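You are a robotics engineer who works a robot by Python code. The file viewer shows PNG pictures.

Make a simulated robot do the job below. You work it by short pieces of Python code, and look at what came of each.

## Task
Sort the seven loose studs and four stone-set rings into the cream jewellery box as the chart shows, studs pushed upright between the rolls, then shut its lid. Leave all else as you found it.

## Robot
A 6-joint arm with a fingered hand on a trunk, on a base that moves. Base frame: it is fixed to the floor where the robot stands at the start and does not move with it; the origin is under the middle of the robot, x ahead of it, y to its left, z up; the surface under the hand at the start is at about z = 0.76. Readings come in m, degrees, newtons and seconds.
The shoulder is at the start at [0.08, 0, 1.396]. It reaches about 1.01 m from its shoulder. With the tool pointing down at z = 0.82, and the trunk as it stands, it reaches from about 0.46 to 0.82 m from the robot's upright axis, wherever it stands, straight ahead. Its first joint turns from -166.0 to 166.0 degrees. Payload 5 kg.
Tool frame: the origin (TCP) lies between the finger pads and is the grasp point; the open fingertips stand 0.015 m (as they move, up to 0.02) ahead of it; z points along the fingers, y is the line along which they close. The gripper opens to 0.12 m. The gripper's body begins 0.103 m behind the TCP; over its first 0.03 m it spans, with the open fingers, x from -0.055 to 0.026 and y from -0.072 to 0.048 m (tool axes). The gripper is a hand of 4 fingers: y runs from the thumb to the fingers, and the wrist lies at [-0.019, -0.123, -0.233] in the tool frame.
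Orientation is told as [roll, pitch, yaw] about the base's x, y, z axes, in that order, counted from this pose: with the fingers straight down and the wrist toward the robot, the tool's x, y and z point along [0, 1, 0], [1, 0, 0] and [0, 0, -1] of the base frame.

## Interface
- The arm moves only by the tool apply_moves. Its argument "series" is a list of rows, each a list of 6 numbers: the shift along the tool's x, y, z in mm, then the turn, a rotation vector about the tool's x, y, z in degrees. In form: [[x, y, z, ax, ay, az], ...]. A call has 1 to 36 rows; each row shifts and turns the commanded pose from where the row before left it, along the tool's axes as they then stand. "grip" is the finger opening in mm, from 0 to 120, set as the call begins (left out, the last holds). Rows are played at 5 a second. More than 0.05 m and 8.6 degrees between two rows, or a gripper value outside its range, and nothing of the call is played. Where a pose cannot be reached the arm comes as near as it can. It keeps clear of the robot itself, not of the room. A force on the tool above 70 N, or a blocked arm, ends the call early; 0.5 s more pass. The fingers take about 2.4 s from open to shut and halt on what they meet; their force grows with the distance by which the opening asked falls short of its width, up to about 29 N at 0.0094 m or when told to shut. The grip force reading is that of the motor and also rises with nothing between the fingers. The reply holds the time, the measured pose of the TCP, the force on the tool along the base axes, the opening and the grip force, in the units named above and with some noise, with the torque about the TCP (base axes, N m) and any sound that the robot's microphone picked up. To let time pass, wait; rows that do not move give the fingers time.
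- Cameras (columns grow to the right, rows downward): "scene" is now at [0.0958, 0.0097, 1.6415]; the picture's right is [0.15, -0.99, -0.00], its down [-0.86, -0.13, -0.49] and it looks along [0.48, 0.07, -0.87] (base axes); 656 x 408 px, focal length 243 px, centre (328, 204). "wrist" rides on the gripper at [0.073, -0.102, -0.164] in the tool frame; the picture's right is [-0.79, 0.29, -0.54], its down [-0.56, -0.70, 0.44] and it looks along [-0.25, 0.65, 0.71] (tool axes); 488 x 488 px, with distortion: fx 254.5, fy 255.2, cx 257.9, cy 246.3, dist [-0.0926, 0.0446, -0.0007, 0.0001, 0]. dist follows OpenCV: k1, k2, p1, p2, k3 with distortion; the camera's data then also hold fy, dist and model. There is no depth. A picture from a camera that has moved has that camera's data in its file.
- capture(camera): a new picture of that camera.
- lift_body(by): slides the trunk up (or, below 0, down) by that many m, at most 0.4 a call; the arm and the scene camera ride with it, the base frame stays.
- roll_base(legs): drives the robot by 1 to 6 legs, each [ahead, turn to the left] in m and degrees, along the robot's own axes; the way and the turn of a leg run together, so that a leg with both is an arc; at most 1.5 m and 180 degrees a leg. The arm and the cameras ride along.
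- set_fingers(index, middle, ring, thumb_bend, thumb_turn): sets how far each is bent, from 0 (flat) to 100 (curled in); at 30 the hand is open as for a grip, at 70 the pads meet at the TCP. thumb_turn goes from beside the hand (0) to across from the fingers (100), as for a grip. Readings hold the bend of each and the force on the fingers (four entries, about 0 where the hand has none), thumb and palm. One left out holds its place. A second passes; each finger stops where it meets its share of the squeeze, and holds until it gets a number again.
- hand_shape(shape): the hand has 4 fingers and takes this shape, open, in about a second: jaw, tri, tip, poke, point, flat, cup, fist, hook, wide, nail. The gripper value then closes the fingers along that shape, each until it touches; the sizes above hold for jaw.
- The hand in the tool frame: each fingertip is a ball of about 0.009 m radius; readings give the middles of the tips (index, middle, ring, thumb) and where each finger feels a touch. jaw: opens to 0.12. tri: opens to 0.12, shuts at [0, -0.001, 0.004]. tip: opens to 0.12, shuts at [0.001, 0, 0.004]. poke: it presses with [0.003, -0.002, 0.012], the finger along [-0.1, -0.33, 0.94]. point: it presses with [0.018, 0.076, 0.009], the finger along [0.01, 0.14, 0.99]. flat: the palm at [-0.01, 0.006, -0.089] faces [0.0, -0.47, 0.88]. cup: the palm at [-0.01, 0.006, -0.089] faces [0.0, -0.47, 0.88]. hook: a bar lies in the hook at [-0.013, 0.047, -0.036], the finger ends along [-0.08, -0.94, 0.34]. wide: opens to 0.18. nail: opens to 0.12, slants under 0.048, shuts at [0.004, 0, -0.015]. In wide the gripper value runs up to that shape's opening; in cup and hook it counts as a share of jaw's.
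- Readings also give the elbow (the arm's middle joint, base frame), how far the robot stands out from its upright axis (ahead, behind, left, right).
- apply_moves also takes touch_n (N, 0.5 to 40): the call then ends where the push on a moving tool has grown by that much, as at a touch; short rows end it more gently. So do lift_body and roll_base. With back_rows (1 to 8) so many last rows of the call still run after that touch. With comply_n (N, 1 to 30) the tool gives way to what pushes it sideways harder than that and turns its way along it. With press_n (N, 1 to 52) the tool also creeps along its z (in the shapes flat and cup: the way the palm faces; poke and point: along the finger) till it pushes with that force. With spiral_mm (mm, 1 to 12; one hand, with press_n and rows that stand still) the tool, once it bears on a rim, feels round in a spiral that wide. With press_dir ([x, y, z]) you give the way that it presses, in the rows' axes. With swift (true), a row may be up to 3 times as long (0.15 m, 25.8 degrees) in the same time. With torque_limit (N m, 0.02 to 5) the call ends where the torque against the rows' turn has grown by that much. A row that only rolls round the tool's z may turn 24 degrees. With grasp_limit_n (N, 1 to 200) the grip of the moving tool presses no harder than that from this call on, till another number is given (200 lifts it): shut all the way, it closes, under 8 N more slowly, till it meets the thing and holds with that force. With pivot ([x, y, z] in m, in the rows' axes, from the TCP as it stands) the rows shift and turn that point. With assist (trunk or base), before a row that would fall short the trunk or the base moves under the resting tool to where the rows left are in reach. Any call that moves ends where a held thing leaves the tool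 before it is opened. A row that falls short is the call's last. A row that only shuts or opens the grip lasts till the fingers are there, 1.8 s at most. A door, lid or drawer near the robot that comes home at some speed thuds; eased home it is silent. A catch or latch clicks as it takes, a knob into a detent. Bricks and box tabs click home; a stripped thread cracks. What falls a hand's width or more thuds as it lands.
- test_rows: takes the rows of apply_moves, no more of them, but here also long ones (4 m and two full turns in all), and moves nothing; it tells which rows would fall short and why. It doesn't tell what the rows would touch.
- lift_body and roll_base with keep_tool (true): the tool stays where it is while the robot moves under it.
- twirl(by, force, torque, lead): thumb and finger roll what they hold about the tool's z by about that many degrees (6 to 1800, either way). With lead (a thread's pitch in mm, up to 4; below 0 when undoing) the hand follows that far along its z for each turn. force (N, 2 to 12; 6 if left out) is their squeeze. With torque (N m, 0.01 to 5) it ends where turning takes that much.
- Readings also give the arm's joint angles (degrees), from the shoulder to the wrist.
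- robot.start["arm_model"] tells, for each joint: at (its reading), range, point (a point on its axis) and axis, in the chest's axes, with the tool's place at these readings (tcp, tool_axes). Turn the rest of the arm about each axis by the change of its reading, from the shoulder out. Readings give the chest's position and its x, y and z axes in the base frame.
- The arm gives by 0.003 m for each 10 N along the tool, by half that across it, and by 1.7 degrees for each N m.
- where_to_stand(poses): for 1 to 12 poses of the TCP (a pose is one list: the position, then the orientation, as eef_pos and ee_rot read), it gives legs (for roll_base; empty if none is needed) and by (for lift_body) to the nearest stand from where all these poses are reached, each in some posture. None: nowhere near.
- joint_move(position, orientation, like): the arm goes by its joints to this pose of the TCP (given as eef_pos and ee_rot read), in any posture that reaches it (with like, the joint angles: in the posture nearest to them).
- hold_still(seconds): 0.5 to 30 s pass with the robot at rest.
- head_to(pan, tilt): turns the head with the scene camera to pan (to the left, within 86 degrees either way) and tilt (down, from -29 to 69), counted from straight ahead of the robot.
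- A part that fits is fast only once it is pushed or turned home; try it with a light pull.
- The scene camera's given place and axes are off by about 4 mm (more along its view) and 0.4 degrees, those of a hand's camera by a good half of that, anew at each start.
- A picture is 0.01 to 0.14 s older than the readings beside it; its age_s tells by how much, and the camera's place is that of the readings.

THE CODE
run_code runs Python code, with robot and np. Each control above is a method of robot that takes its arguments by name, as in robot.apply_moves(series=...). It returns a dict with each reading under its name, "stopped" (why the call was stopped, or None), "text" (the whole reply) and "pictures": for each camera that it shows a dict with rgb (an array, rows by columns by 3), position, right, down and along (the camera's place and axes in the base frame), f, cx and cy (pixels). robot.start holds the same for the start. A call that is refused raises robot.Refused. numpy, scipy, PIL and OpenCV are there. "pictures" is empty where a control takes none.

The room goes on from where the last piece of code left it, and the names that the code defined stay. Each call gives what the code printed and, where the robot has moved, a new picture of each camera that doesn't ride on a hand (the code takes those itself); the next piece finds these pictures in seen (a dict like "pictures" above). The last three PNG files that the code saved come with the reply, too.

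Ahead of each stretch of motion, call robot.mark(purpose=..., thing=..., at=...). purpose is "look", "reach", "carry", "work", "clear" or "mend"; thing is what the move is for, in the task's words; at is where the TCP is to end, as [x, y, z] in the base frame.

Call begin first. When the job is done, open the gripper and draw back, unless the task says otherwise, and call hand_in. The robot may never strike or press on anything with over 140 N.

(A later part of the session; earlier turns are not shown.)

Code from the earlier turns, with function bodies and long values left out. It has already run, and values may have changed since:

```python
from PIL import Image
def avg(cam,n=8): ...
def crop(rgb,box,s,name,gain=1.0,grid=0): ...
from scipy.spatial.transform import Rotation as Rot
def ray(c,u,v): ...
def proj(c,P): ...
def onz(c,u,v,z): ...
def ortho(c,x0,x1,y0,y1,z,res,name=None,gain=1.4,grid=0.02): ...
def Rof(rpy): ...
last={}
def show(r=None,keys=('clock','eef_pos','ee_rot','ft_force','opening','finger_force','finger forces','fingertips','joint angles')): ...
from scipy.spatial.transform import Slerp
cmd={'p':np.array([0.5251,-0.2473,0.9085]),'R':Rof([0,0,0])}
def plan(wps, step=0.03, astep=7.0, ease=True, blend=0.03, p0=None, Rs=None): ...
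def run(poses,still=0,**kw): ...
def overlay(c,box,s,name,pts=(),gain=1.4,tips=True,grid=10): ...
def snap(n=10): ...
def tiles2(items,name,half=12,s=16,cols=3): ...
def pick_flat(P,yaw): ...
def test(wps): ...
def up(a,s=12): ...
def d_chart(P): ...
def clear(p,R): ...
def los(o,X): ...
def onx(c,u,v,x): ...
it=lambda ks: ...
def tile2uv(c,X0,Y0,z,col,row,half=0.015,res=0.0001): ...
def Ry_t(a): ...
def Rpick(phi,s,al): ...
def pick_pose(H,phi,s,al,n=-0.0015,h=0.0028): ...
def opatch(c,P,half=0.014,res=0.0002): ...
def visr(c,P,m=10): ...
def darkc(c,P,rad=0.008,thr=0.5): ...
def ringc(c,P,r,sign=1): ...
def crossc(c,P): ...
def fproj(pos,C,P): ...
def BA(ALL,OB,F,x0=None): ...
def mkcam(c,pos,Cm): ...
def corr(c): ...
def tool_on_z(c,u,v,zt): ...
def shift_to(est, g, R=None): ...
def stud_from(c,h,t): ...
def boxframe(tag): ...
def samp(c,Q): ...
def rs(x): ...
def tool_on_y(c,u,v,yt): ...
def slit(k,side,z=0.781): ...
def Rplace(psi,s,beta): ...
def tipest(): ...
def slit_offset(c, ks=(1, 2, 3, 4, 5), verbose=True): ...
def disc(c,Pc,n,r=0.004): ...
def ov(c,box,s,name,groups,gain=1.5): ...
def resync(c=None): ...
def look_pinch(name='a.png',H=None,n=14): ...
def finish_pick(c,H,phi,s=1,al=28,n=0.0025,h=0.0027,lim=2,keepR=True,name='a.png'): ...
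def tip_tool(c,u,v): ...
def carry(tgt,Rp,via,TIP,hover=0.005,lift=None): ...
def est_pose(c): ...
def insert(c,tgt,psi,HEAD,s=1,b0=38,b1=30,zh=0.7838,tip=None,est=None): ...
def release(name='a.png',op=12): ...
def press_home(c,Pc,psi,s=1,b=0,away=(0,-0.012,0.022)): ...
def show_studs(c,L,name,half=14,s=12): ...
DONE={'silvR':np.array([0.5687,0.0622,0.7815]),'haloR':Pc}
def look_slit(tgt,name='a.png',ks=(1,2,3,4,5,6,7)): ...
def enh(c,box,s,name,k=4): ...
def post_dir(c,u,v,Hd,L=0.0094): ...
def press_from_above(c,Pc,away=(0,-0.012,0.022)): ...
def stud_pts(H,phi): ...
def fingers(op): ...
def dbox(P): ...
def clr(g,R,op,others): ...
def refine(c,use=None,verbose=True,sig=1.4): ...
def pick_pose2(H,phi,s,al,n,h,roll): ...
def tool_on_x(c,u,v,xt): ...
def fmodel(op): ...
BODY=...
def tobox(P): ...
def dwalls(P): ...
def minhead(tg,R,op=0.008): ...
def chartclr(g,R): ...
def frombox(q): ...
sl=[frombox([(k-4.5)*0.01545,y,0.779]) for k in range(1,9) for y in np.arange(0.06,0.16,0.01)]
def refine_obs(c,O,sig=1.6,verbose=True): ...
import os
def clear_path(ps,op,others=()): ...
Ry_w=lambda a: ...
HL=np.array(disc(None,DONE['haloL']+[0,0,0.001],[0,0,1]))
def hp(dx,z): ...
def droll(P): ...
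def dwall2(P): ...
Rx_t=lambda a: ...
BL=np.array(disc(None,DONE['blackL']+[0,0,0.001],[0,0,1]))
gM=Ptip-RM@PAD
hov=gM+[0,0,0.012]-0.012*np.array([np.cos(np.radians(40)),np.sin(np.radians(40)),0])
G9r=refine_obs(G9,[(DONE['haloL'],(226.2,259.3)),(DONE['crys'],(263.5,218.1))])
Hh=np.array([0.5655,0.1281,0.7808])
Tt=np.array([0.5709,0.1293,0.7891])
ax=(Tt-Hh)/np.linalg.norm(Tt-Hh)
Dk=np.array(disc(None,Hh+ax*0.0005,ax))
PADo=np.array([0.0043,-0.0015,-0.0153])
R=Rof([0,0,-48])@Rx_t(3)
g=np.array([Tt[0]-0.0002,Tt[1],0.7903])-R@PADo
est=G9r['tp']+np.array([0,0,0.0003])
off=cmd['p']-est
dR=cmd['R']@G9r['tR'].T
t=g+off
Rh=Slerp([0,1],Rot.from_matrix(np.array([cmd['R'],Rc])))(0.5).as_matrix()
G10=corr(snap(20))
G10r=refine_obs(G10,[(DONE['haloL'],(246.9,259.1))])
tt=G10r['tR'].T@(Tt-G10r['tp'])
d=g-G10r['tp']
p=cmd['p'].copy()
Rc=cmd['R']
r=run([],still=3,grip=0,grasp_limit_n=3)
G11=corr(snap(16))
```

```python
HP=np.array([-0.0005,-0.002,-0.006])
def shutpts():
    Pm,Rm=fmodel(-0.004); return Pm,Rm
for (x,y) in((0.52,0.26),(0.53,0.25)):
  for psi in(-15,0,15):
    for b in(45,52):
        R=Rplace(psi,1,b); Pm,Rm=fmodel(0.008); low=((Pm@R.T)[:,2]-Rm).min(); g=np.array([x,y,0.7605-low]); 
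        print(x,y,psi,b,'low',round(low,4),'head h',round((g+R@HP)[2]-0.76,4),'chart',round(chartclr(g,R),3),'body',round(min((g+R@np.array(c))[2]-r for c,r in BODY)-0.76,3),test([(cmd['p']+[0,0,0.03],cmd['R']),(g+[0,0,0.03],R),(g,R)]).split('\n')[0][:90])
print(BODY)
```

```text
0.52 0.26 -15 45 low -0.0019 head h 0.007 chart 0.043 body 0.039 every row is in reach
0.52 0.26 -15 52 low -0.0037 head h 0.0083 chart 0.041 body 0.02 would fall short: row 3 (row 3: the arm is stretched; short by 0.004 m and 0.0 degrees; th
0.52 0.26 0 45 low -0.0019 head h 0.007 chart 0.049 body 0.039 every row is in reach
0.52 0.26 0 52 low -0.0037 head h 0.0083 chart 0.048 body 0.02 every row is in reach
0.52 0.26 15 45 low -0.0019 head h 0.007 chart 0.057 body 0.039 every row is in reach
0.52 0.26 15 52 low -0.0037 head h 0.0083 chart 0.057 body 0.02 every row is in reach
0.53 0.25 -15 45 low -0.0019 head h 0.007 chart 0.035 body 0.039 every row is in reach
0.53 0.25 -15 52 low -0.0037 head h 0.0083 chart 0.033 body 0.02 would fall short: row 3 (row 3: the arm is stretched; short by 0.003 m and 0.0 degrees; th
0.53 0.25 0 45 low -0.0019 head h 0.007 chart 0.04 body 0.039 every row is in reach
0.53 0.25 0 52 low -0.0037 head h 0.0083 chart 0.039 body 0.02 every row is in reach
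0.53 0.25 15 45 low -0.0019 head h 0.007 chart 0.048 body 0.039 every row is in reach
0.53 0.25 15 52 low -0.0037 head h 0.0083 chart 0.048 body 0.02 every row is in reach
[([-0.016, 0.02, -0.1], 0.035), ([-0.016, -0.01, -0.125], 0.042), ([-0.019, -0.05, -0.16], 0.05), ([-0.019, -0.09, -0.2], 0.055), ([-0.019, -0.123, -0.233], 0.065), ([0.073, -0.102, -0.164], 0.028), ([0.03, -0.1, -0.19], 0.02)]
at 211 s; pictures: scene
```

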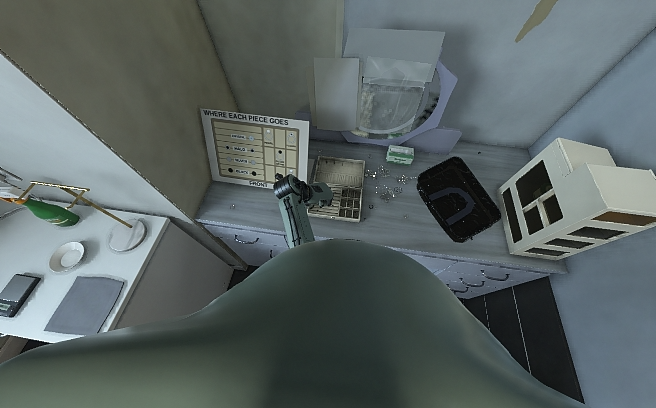

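```python
RS=Rplace(5,1,50); Pm,Rm=fmodel(0.008); low=((Pm@RS.T)[:,2]-Rm).min(); gS=np.array([0.522,0.26,0.7605-low])
p=cmd['p'].copy(); Rc=cmd['R']
sl_=Slerp([0,1],Rot.from_matrix(np.array([Rc,RS])))
ps=[(p+[0,0,0.003],Rc),(p+[0,0,0.009],Rc)]+plan([(p+[-0.004,0.006,0.024],Rc),(np.array([0.53,0.21,0.80]),sl_(0.65).as_matrix()),(gS+[0,0,0.018],RS),(gS+[0,0,0.004],RS)],step=0.022,astep=7,p0=p+[0,0,0.009],Rs=Rc)
print(np.round([chartclr(g,R) for g,R in ps],3)); print(clear_path(ps,0.0)[:,0])
robot.mark(purpose='mend',thing='silver stud',at=[float(v) for v in gS])
r=run(ps,still=2); print(r['opening'],r['finger forces'],r.get('touch'),r['eef_pos'])
G12=corr(snap(16)); crop(G12['rgb'],(235,272,285,312),20,'a.png',1.6,5); crop(G12['rgb'],(0,0,488,488),2,'b.png',1.3)
```

```text
[0.077 0.079 0.081 0.08  0.075 0.069 0.062 0.059 0.06  0.063 0.064 0.062 0.061 0.059 0.055 0.051]
[ -4.5   1.5   9.5  15.8  16.4  16.2  18.9  26.4  36.4  47.3  58.7  71.1  84.3  97.1 104.1 104.7]
0.0 [0.1, 0.0, 0.1, 0.0, 0.0, 0.0] None [0.5217, 0.2598, 0.7656]
at 215 s; pictures: scene, a.png, b.png
```

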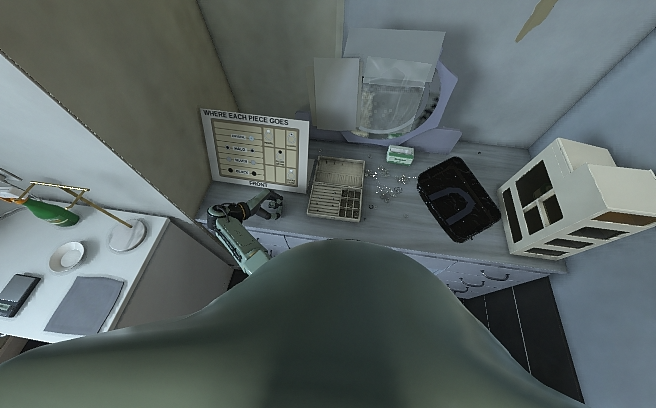

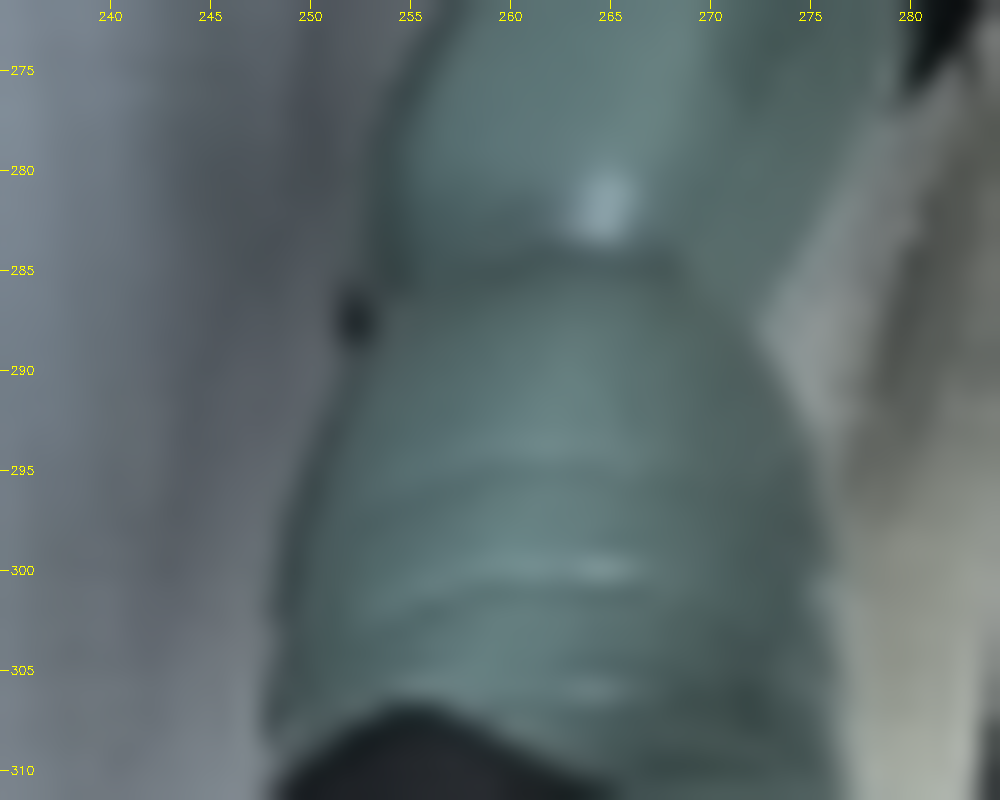

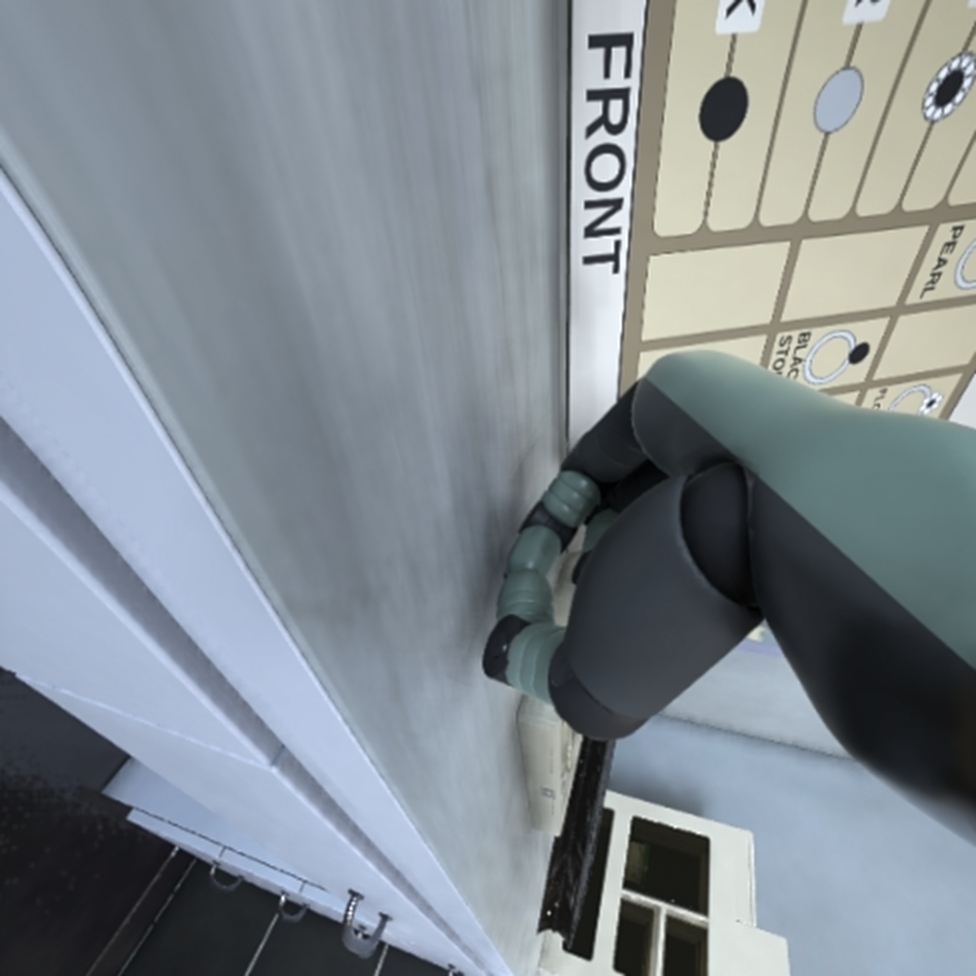

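```python
S2=avg('scene',30); crop(S2['rgb'],(270,175,370,230),11,'a.png',1.3,10)
print(proj(S2,[Hh]+list(DONE.values())))
a=ortho(S2,0.45,0.68,-0.07,0.30,0.781,0.0004,'b.png',1.3)
show()
```

```text
[[316.4089 204.0916]
 [332.5711 205.4317]
 [333.533  198.8965]
 [334.5615 192.5812]
 [318.7867 197.1936]
 [317.5285 210.4112]]
stopped: None {'clock': 214.8, 'eef_pos': [0.5217, 0.2598, 0.7656], 'ee_rot': [-50.4, 0.0, 4.9], 'ft_force': [1.0, 0.2, 0.2], 'opening': 0.0, 'finger_force': 3.2, 'finger forces': [0.1, 0.0, 0.1, 0.0, 0.0, 0.0], 'fingertips': [[0.0059, 0.0061, -0.0148], [-0.0109, -0.004, -0.0633], [-0.0327, -0.0079, -0.0712], [0.003, -0.0084, -0.0168]], 'joint angles': [-53.8, 22.3, 0.0, 56.3, -59.1, -88.1, 38.7]}
at 215 s; pictures: a.png, b.png
```

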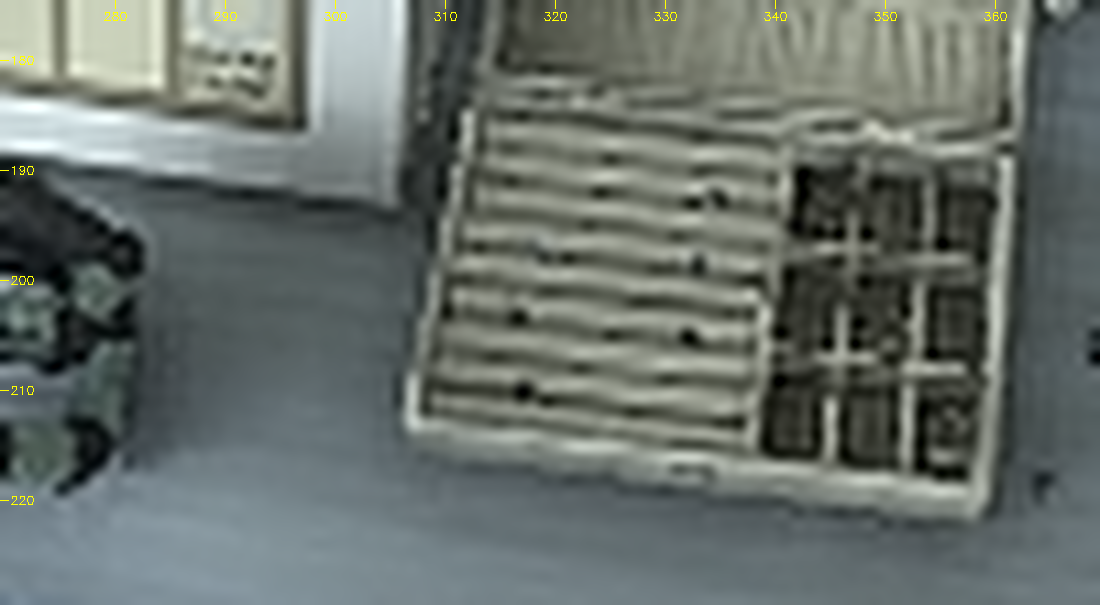

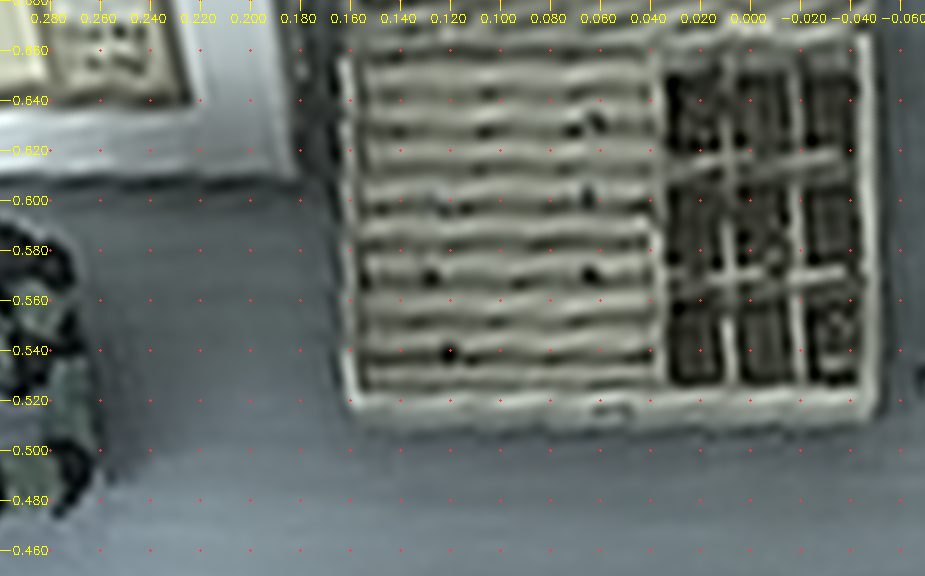

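```python
robot.mark(purpose='mend',thing='silver stud',at=[float(v) for v in gM])
RM=Rof([0,0,-48])@Rx_t(2)@Ry_t(2)
p=cmd['p'].copy(); Rc=cmd['R']; sl_=Slerp([0,1],Rot.from_matrix(np.array([Rc,RM])))
ps=plan([(p+[0,-0.008,0.02],sl_(0.12).as_matrix()),(np.array([0.535,0.20,0.802]),sl_(0.55).as_matrix()),(hov+[0,0.004,0.008],RM),(hov+[0,0,0.002],RM)],step=0.025,astep=7.5)
print(np.round([chartclr(g,R) for g,R in ps],3)); print(clear_path(ps,0.012)[:,0])
r=run(ps,still=3,grip=12,grasp_limit_n=2)
G13=corr(snap(24)); crop(G13['rgb'],(222,278,272,318),22,'a.png',1.3,5)
ov(G13,(150,150,320,380),5,'b.png',[((255,255,0),sl),((0,255,0),list(DONE.values()))],1.2)
```

```text
[0.055 0.061 0.063 0.064 0.065 0.065 0.064 0.066 0.073 0.081 0.088 0.091]
[101.6  95.2  83.3  70.5  58.2  45.8  31.9  18.3  14.   12.6   9.6   4.7]
at 218 s; pictures: scene, a.png, b.png
```

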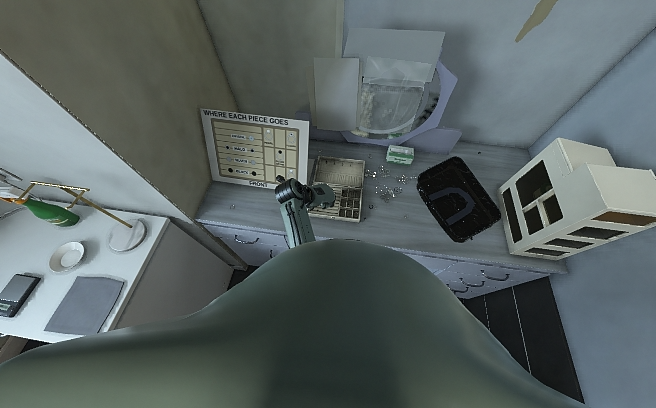

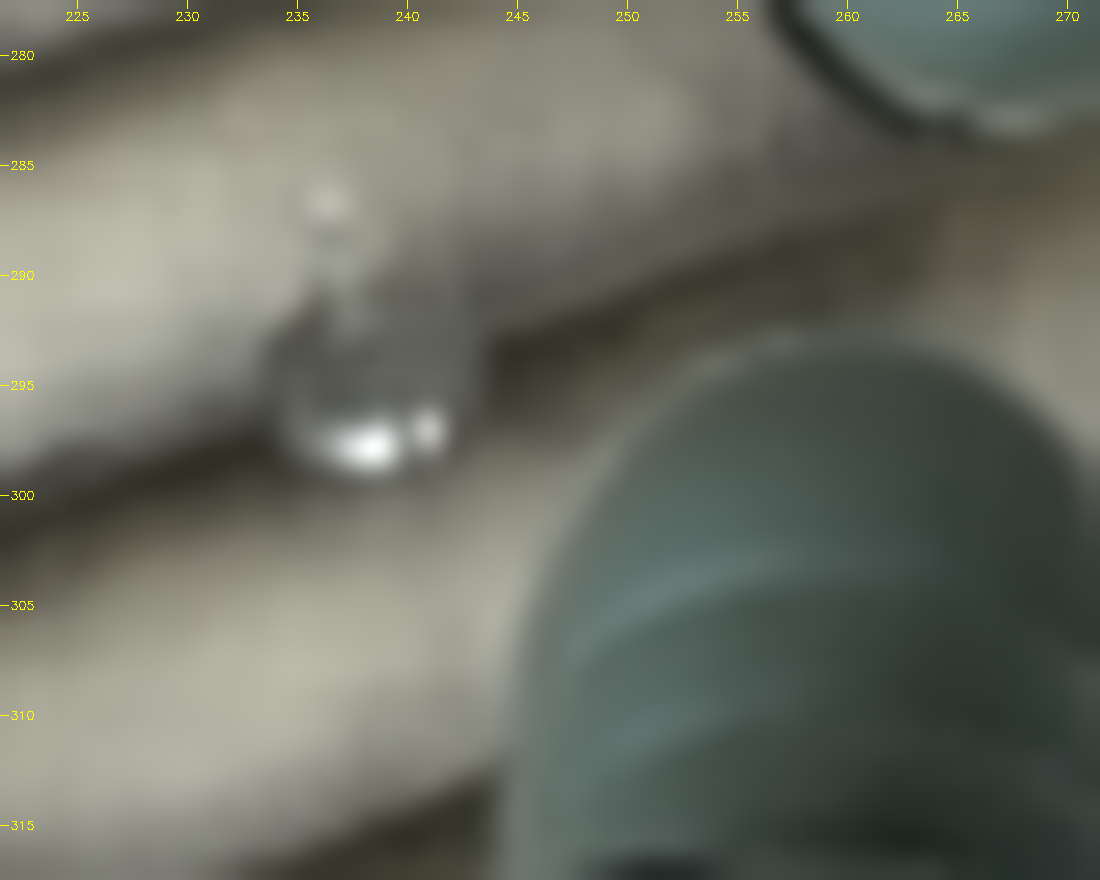

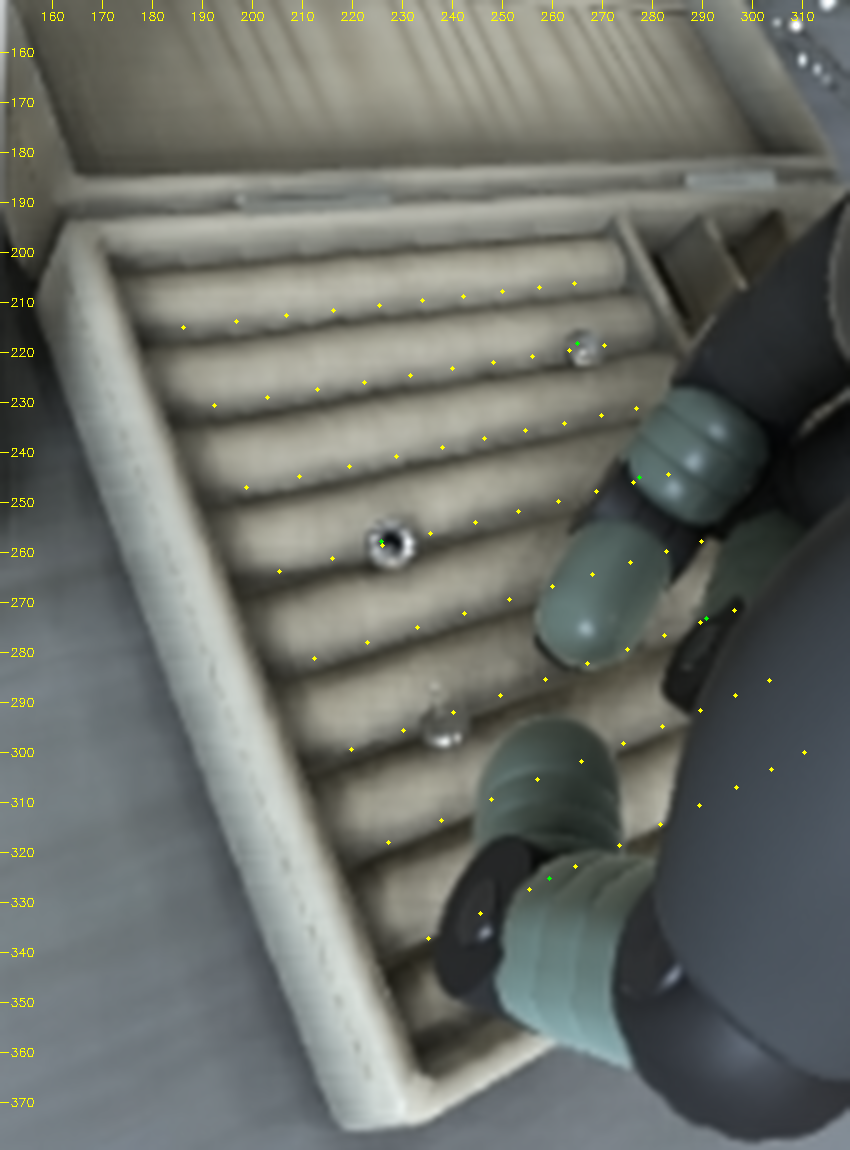

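```python
G13r=refine_obs(G13,[(DONE['haloL'],(227.2,258.2)),(DONE['crys'],(265.7,218.9))])
for z in(0.779,0.780,0.781):
    Hn=onz(G13r,238.3,294.6,z); o=np.array(G13r['position']); d=ray(G13r,236.4,286.5); b=(o-Hn)@d; D=np.sqrt(b*b-((o-Hn)@(o-Hn)-0.0098**2))
    print(Hn,[(o+d*t).round(4) for t in(-b-D,-b+D)],(o+d*(-b-D)-Hn)/0.0098)
print(onz(G9r,238.2,297.5,0.780))
# disc outline for candidates
Hn=onz(G13r,238.3,294.6,0.780); o=np.array(G13r['position']); b=(o-Hn)@d; T1_=o+d*(-b-np.sqrt(b*b-((o-Hn)@(o-Hn)-0.0098**2)))
ov(G13r,(228,280,250,304),36,'a.png',[((0,255,0),disc(None,Hn,T1_-Hn)),((255,0,0),[T1_])],1.5)
```

```text
refine [ 0.69  1.17  0.19 -0.   -0.01  0.01] [-0.2  0.1  0.2 -0.1]
[0.5669 0.1254 0.779 ] [array([0.5725, 0.1287, 0.7863]), array([0.5746, 0.1213, 0.7744])] [0.5714 0.3365 0.7485]
[0.5668 0.126  0.78  ] [array([0.5723, 0.1293, 0.7874]), array([0.5744, 0.1219, 0.7754])] [0.5671 0.3386 0.7508]
[0.5666 0.1266 0.781 ] [array([0.5722, 0.13  , 0.7884]), array([0.5742, 0.1225, 0.7764])] [0.5628 0.3407 0.7531]
[0.5656 0.1274 0.78  ]
at 218 s; pictures: a.png
```

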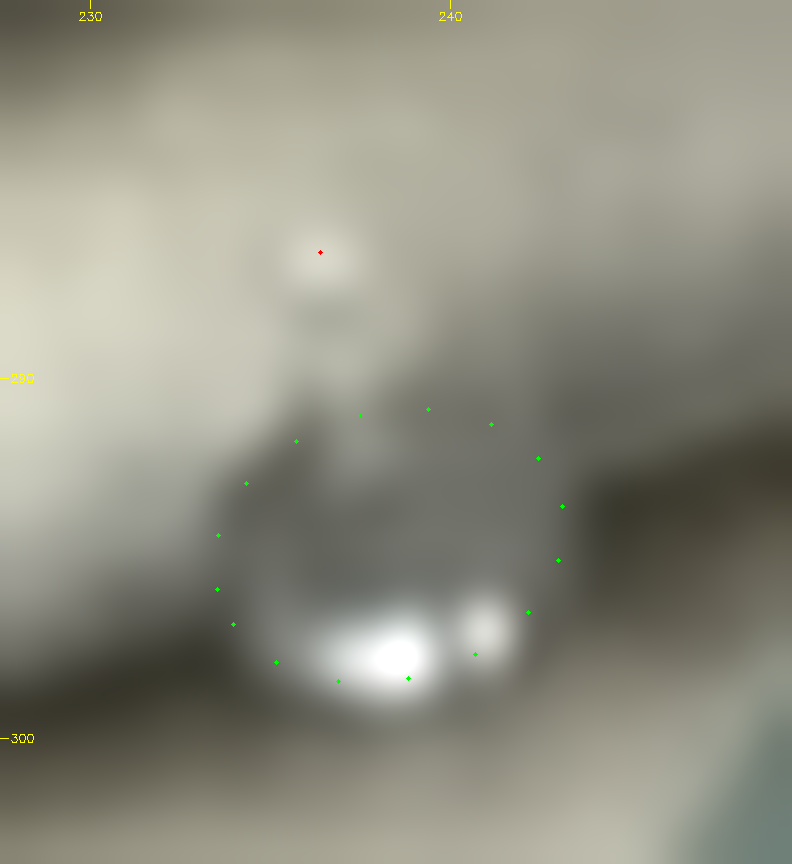

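```python
Hh=np.array([0.5668,0.126,0.780]); Tt=np.array([0.5723,0.1293,0.7874])
R=Rof([0,0,-3])@Rx_t(-2)@Ry_t(12); PADs=np.array([0.0045,-0.0013,-0.0156])
g=np.array([0.5682,0.128,0.7893])-R@PADs
Pm,Rm=fmodel(0.008); Pw=g+Pm@R.T; print('wall',(dwall2(Pw)-Rm).min(),'roll',(droll(Pw)-Rm).min(),chartclr(g,R),min((np.linalg.norm(BL-p,axis=1)-r).min() for p,r in zip(Pw,Rm)),min((np.linalg.norm(HL-p,axis=1)-r).min() for p,r in zip(Pw,Rm)))
est=G13r['tp']; off=cmd['p']-est; dR=cmd['R']@G13r['tR'].T; Rc=dR@R; t=g+off
robot.mark(purpose='mend',thing='silver stud',at=[float(v) for v in g])
ps=plan([(t+[0,0,0.013],Rc)],step=0.01,astep=7.5)+[(t+[0,0,0.009],Rc),(t+[0,0,0.006],Rc)]
r=run(ps,still=3,grip=9); print(r['finger forces'],r['fingertips'])
G14=corr(snap(20)); crop(G14['rgb'],(240,274,280,306),26,'a.png',1.6,5)
ov(G14,(200,220,300,340),8,'b.png',[((255,255,0),sl),((0,255,0),list(DONE.values())),((255,0,0),[Tt,Hh])],1.2)
print(G14['tp'],last['eef_pos'],g)
```

```text
wall 0.00034465564714772877 roll -0.002632283227838648 0.06176926671605833 0.002117917584901872 0.001357403304039797
[0.0, 0.0, 0.0, 0.1, 0.0, 0.0] [[0.0056, 0.014, -0.0153], [-0.011, -0.0049, -0.0562], [-0.0328, -0.0081, -0.0656], [0.0033, -0.0144, -0.0164]]
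[0.5684 0.1259 0.7777] [0.5691, 0.1254, 0.778] [0.57   0.1267 0.7732]
at 221 s; pictures: scene, a.png, b.png
```

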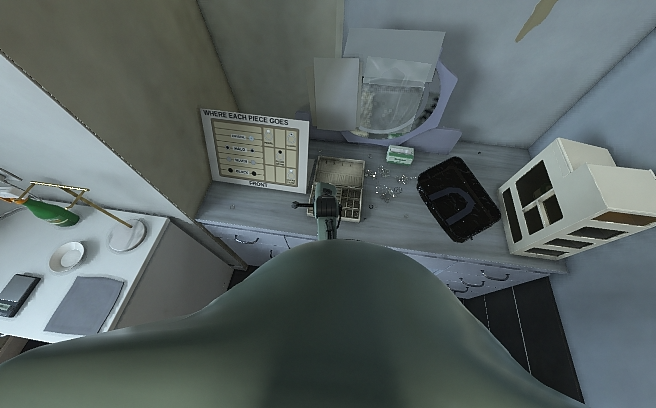

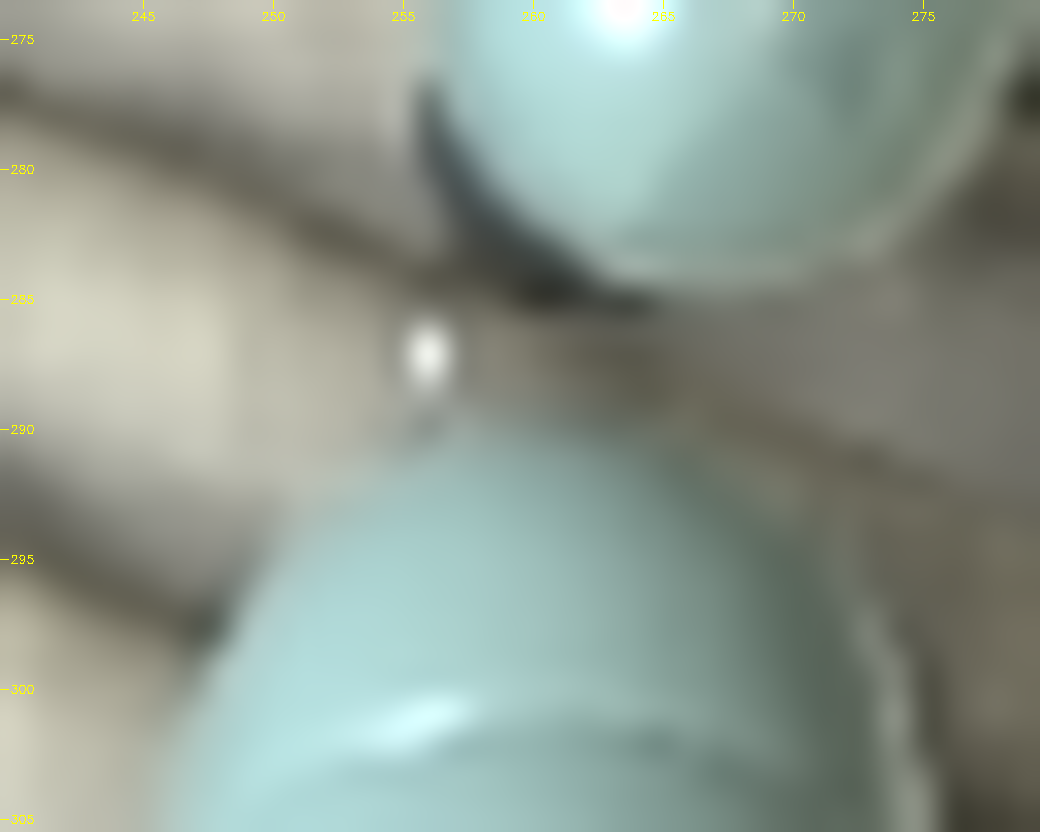

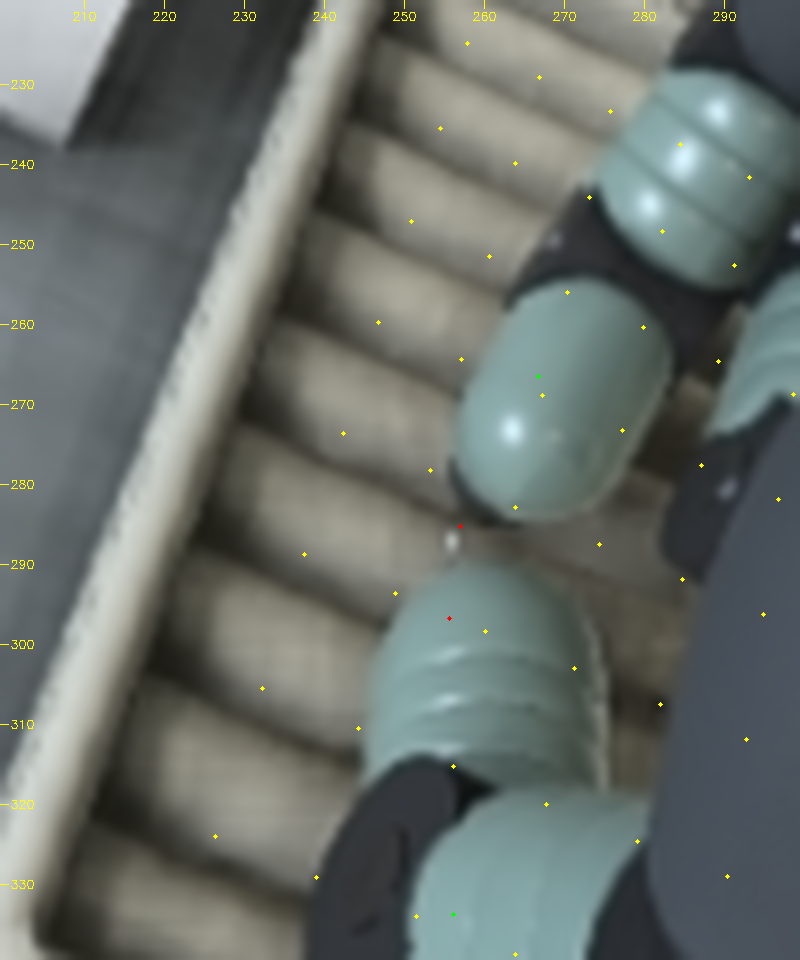

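```python
p=cmd['p'].copy(); Rc=cmd['R']
r=run([(p+[0,0.001*min(1,z/0.003),-z],Rc) for z in(0.002,0.0035,0.0047,0.0059,0.0071,0.0083)],touch_n=2.5); print(r['finger forces'],r['ft_force'],r.get('touch'),r['eef_pos'])
G15=corr(snap(10))
r=run([],still=3,grip=0,grasp_limit_n=3); print('closed',r['opening'],r['finger forces'],r.get('touch'),r['fingertips'],r.get('mean force'),r['eef_pos'])
G16=corr(snap(10))
overlay(G15,(235,272,285,312),12,'t1.png',tips=False,gain=1.5); overlay(G16,(235,272,285,312),12,'t2.png',tips=False,gain=1.5)
Image.fromarray(np.hstack([np.array(Image.open('t1.png')),np.array(Image.open('t2.png'))])).save('a.png'); os.remove('t1.png'); os.remove('t2.png')
```

```text
STOP stopped in row 5: the force on the tool changed by as much as was asked; the commanded pose now lies on the row's line, as far along as the tool got
[0.0, 0.1, 0.0, 0.0, 2.2, 0.1] [-1.0, 0.0, 2.5] [None, None, None, [-0.0016, -0.0092, -0.0069]] [0.5705, 0.1268, 0.7744]
closed 0.0045 [3.0, 0.0, 0.0, 0.0, 3.5, 0.0] [[0.0007, 0.0046, -0.009], None, None, [-0.0015, -0.0064, -0.0074]] [[0.0046, 0.0112, -0.0141], [-0.0112, -0.0043, -0.0624], [-0.0328, -0.0081, -0.0708], [0.0033, -0.0115, -0.018]] [-0.33, 0.21, 2.44] [0.5704, 0.1269, 0.7742]
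at 224 s; pictures: scene, a.png
```

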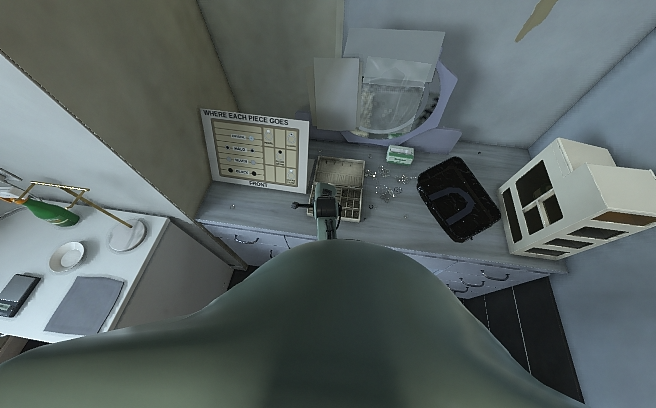

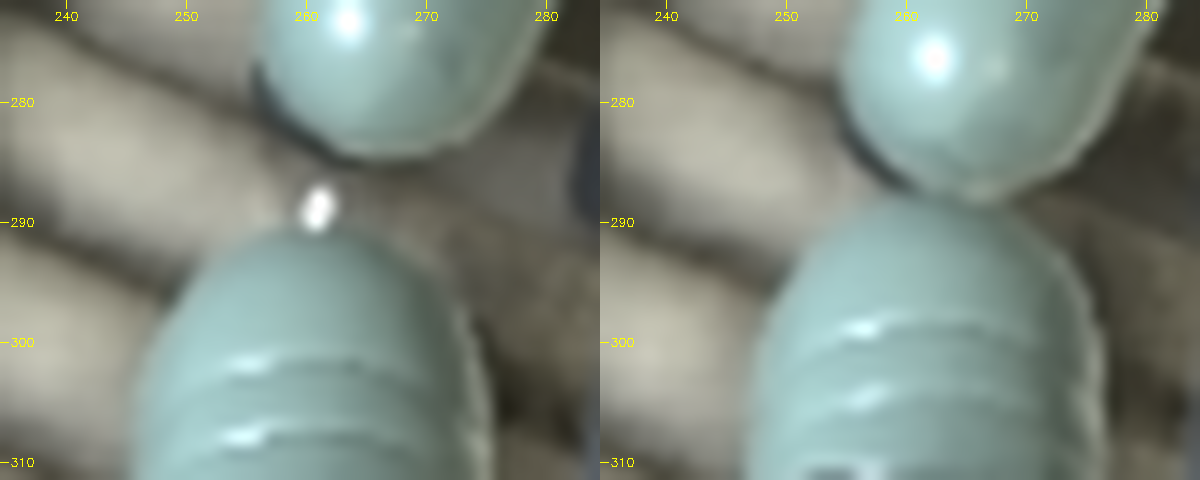

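```python
p=cmd['p'].copy(); Rc=cmd['R']
r=run([(p+[0,0,0.0004],Rc),(p+[0,0,0.0008],Rc)],still=3,grip=0,grasp_limit_n=3); print('closed',r['opening'],r['finger forces'],r.get('touch'),r['fingertips'],r.get('mean force'),r['eef_pos'])
G17=corr(snap(12)); overlay(G17,(235,272,285,312),18,'a.png',tips=False,gain=1.5)
```

```text
closed 0.0042 [2.8, 0.1, 0.0, 0.0, 2.7, 0.0] [[0.0002, 0.0056, -0.0082], None, None, [-0.0011, -0.0064, -0.0079]] [[0.0046, 0.0112, -0.0141], [-0.0114, -0.0041, -0.0636], [-0.0329, -0.0074, -0.0716], [0.0033, -0.0115, -0.018]] [0.02, 0.12, 0.68] [0.5703, 0.1269, 0.7743]
at 225 s; pictures: scene, a.png
```

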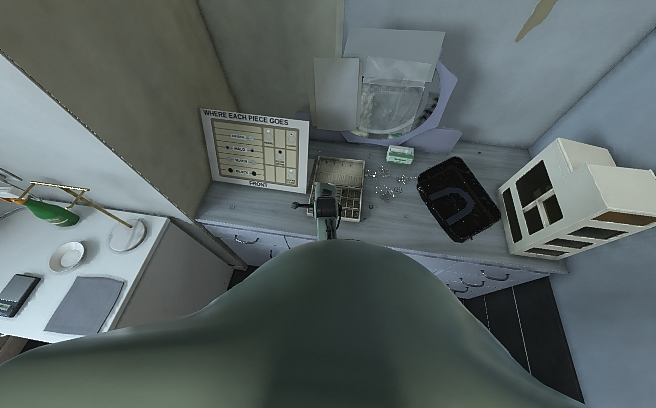

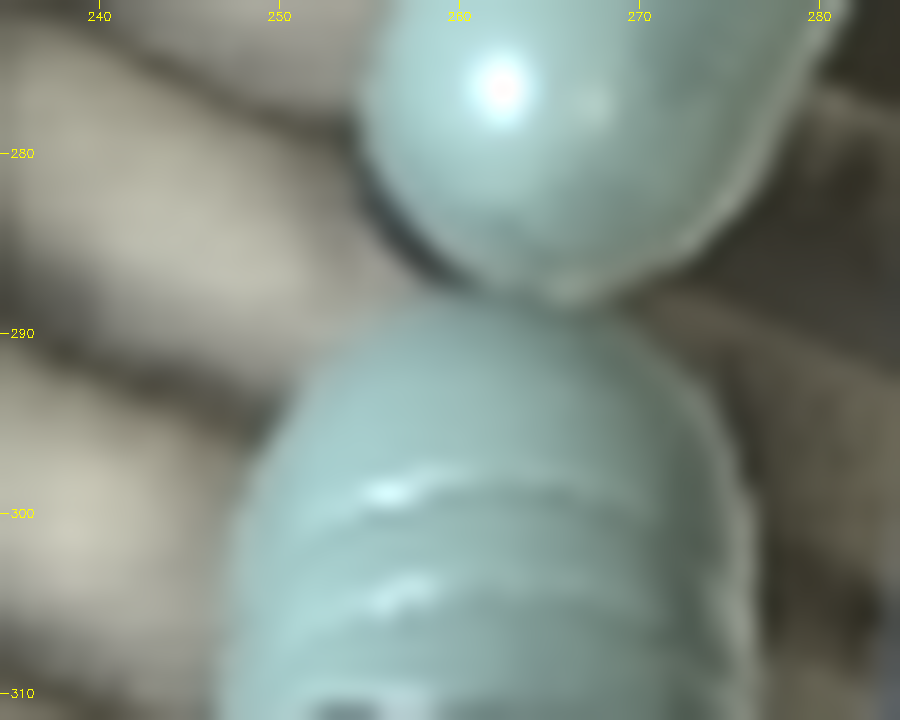

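```python
p=cmd['p'].copy(); Rc=cmd['R']
r=run([(p+[0,0,0.0006],Rc),(p+[0,0,0.0012],Rc)],still=3,grip=0,grasp_limit_n=3); print('closed',r['opening'],r['finger forces'],r.get('touch'),r['fingertips'],r.get('mean force'),r['eef_pos'])
G18=corr(snap(12)); overlay(G18,(235,272,285,312),18,'a.png',tips=False,gain=1.5)
```

```text
closed 0.004 [2.7, 0.0, 0.0, 0.0, 2.0, 0.0] [[0.0011, 0.0047, -0.0072], None, None, [0.0, -0.0048, -0.0082]] [[0.0046, 0.0112, -0.0141], [-0.0114, -0.0041, -0.0636], [-0.0329, -0.0074, -0.0716], [0.0033, -0.0115, -0.018]] [-0.35, 0.16, -0.07] [0.5702, 0.1269, 0.7757]
at 226 s; pictures: scene, a.png
```

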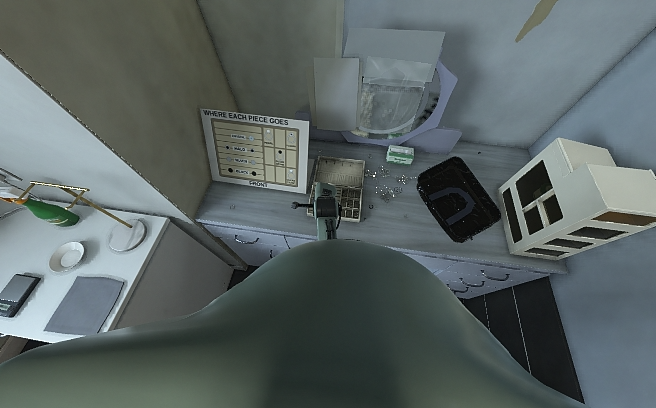

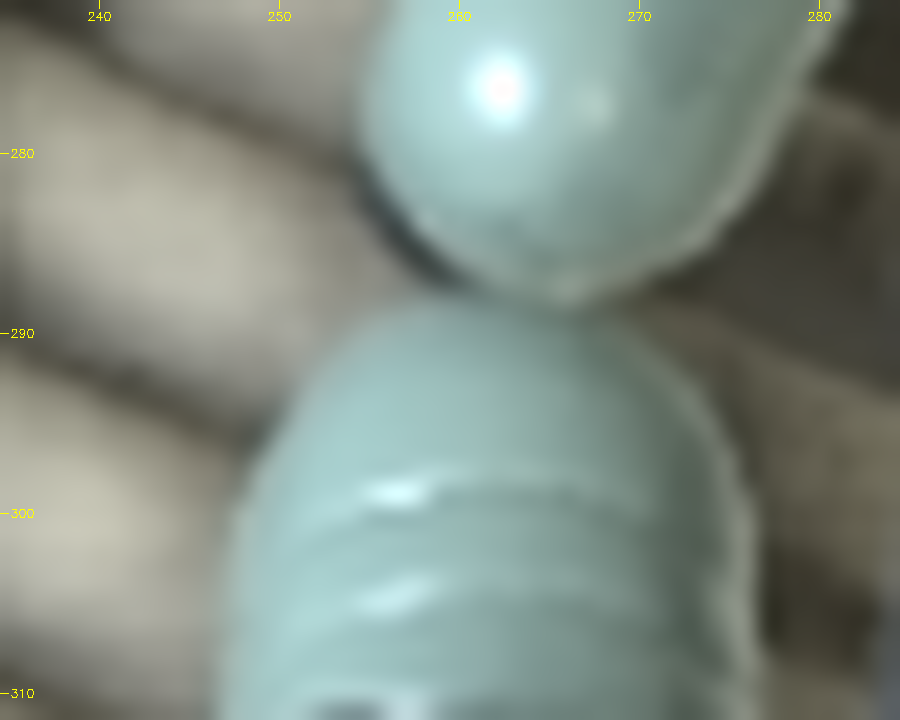

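```python
p=cmd['p'].copy(); Rc=cmd['R']
robot.mark(purpose='mend',thing='silver stud',at=[float(v) for v in gS])
r=run([(p+[0,0,0.003],Rc),(p+[0,0,0.008],Rc),(p+[-0.002,0.003,0.015],Rc),(p+[-0.006,0.014,0.021],Rc@Ry_t(-5))],still=2); print(r['opening'],r['finger forces'],r.get('touch'),r['fingertips'],r.get('mean force'))
G19=corr(snap(16)); ov(G19,(215,260,305,335),11,'a.png',[((255,0,0),[Tt,Hh])],1.4)
```

```text
0.0033 [3.9, 0.0, 0.1, 0.0, 2.0, 0.1] [[0.0022, 0.004, -0.0082], None, None, [0.0006, -0.0062, -0.0067]] [[0.006, 0.0106, -0.0157], [-0.0114, -0.0041, -0.0636], [-0.0329, -0.0074, -0.0716], [0.0031, -0.0119, -0.0155]] [-0.62, 0.18, 0.32]
at 227 s; pictures: scene, a.png
```

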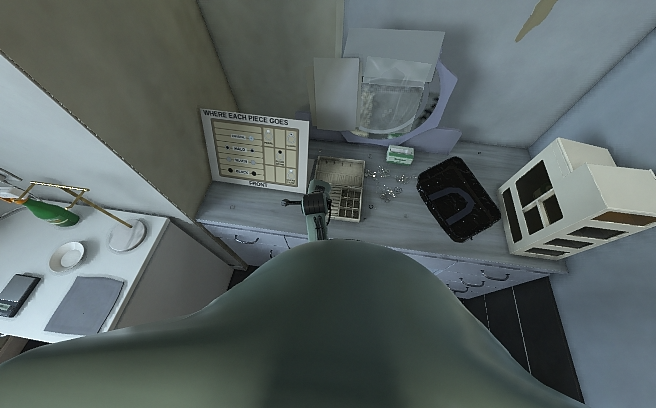

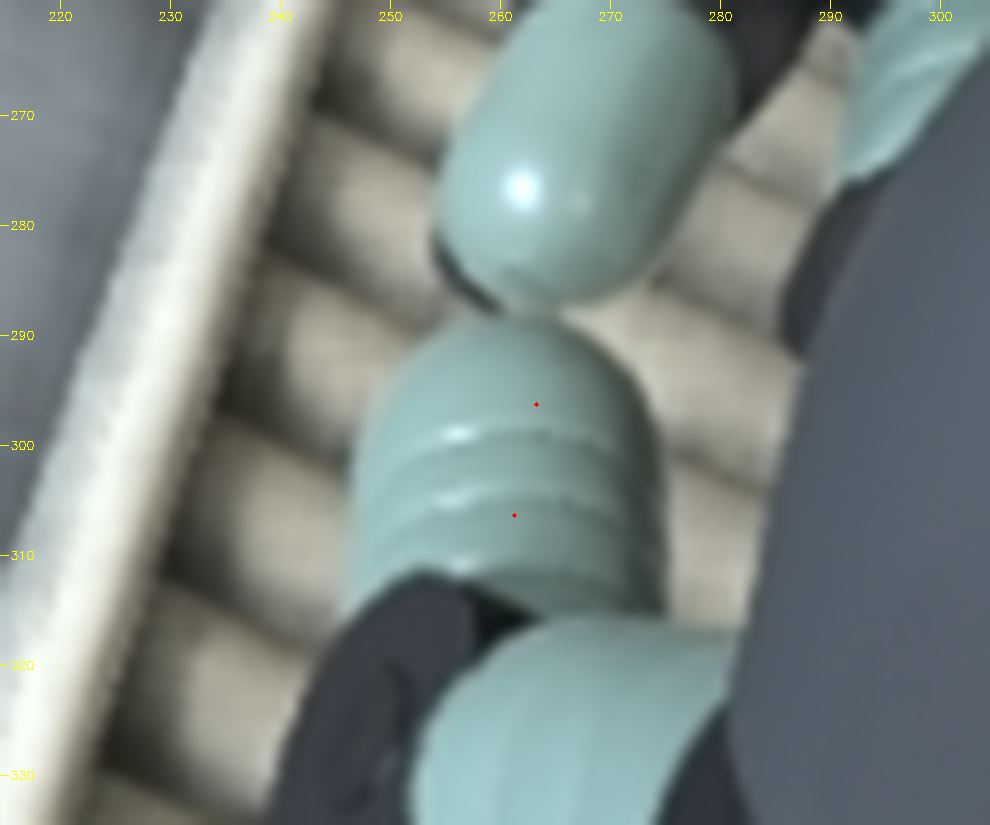

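```python
RS=Rplace(15,1,48); Pm,Rm=fmodel(0.006); low=((Pm@RS.T)[:,2]-Rm).min(); gS=np.array([0.522,0.26,0.7605-low])
p=cmd['p'].copy(); Rc=cmd['R']
sl_=Slerp([0,1],Rot.from_matrix(np.array([Rc,RS])))
ps=plan([(np.array([0.533,0.21,0.80]),sl_(0.6).as_matrix()),(gS+[0,0,0.018],RS),(gS+[0,0,0.005],RS)],step=0.022,astep=7)
print(np.round([chartclr(g,R) for g,R in ps],3)); print(clear_path(ps,0.004)[:,0])
r=run(ps); print(r['opening'],r['finger forces'],r.get('touch'),r['eef_pos'])
if r.get('touch'):
    p=cmd['p'].copy()
    r=run([(p-[0,0,z],RS) for z in(0.002,0.0035,0.005,0.0062,0.0074)],touch_n=1.5); print(r['opening'],r['finger forces'],r.get('touch'),r['eef_pos'],r['ft_force'])
G20=corr(snap(16)); crop(G20['rgb'],(235,272,285,312),20,'a.png',1.6,5)
```

```text
[0.057 0.053 0.054 0.059 0.064 0.068 0.068 0.067 0.065 0.062 0.058]
[ 14.5  15.   18.4  28.3  40.5  53.2  66.1  79.8  93.9 102.  102.9]
0.003 [3.8, 0.0, 0.0, 0.0, 2.1, 0.0] [[0.0019, 0.0038, -0.0084], None, None, [-0.0002, -0.0057, -0.0077]] [0.5209, 0.2599, 0.7688]
STOP stopped in row 5: the force on the tool changed by as much as was asked; the commanded pose now lies on the row's line, as far along as the tool got
0.0027 [5.8, 0.0, 0.0, 0.0, 3.3, 0.1] [[0.0031, 0.0039, -0.0077], None, None, [0.0008, -0.0062, -0.0076]] [0.52, 0.2613, 0.7642] [0.0, 0.1, 0.8]
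at 231 s; pictures: scene, a.png
```

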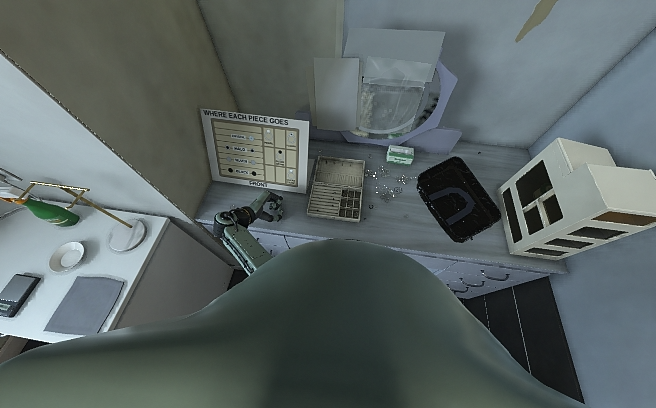

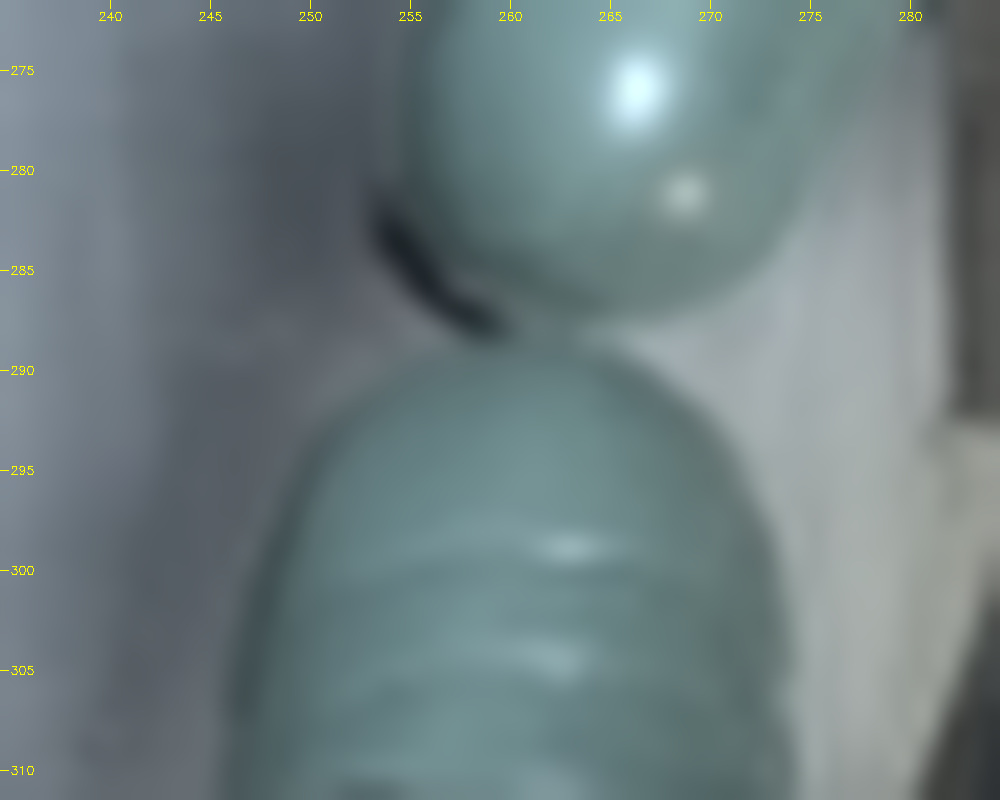

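```python
p=cmd['p'].copy(); Rc=cmd['R']
r=run([(p+[0,0,0.0004],Rc)],still=3,grip=18,grasp_limit_n=2); print(r['opening'],r['finger forces'])
G21=corr(snap(20)); crop(G21['rgb'],(230,266,290,314),18,'a.png',1.6,5)
```

```text
0.0183 [0.0, 0.0, 0.0, 0.1, 0.1, 0.0]
at 233 s; pictures: scene, a.png
```

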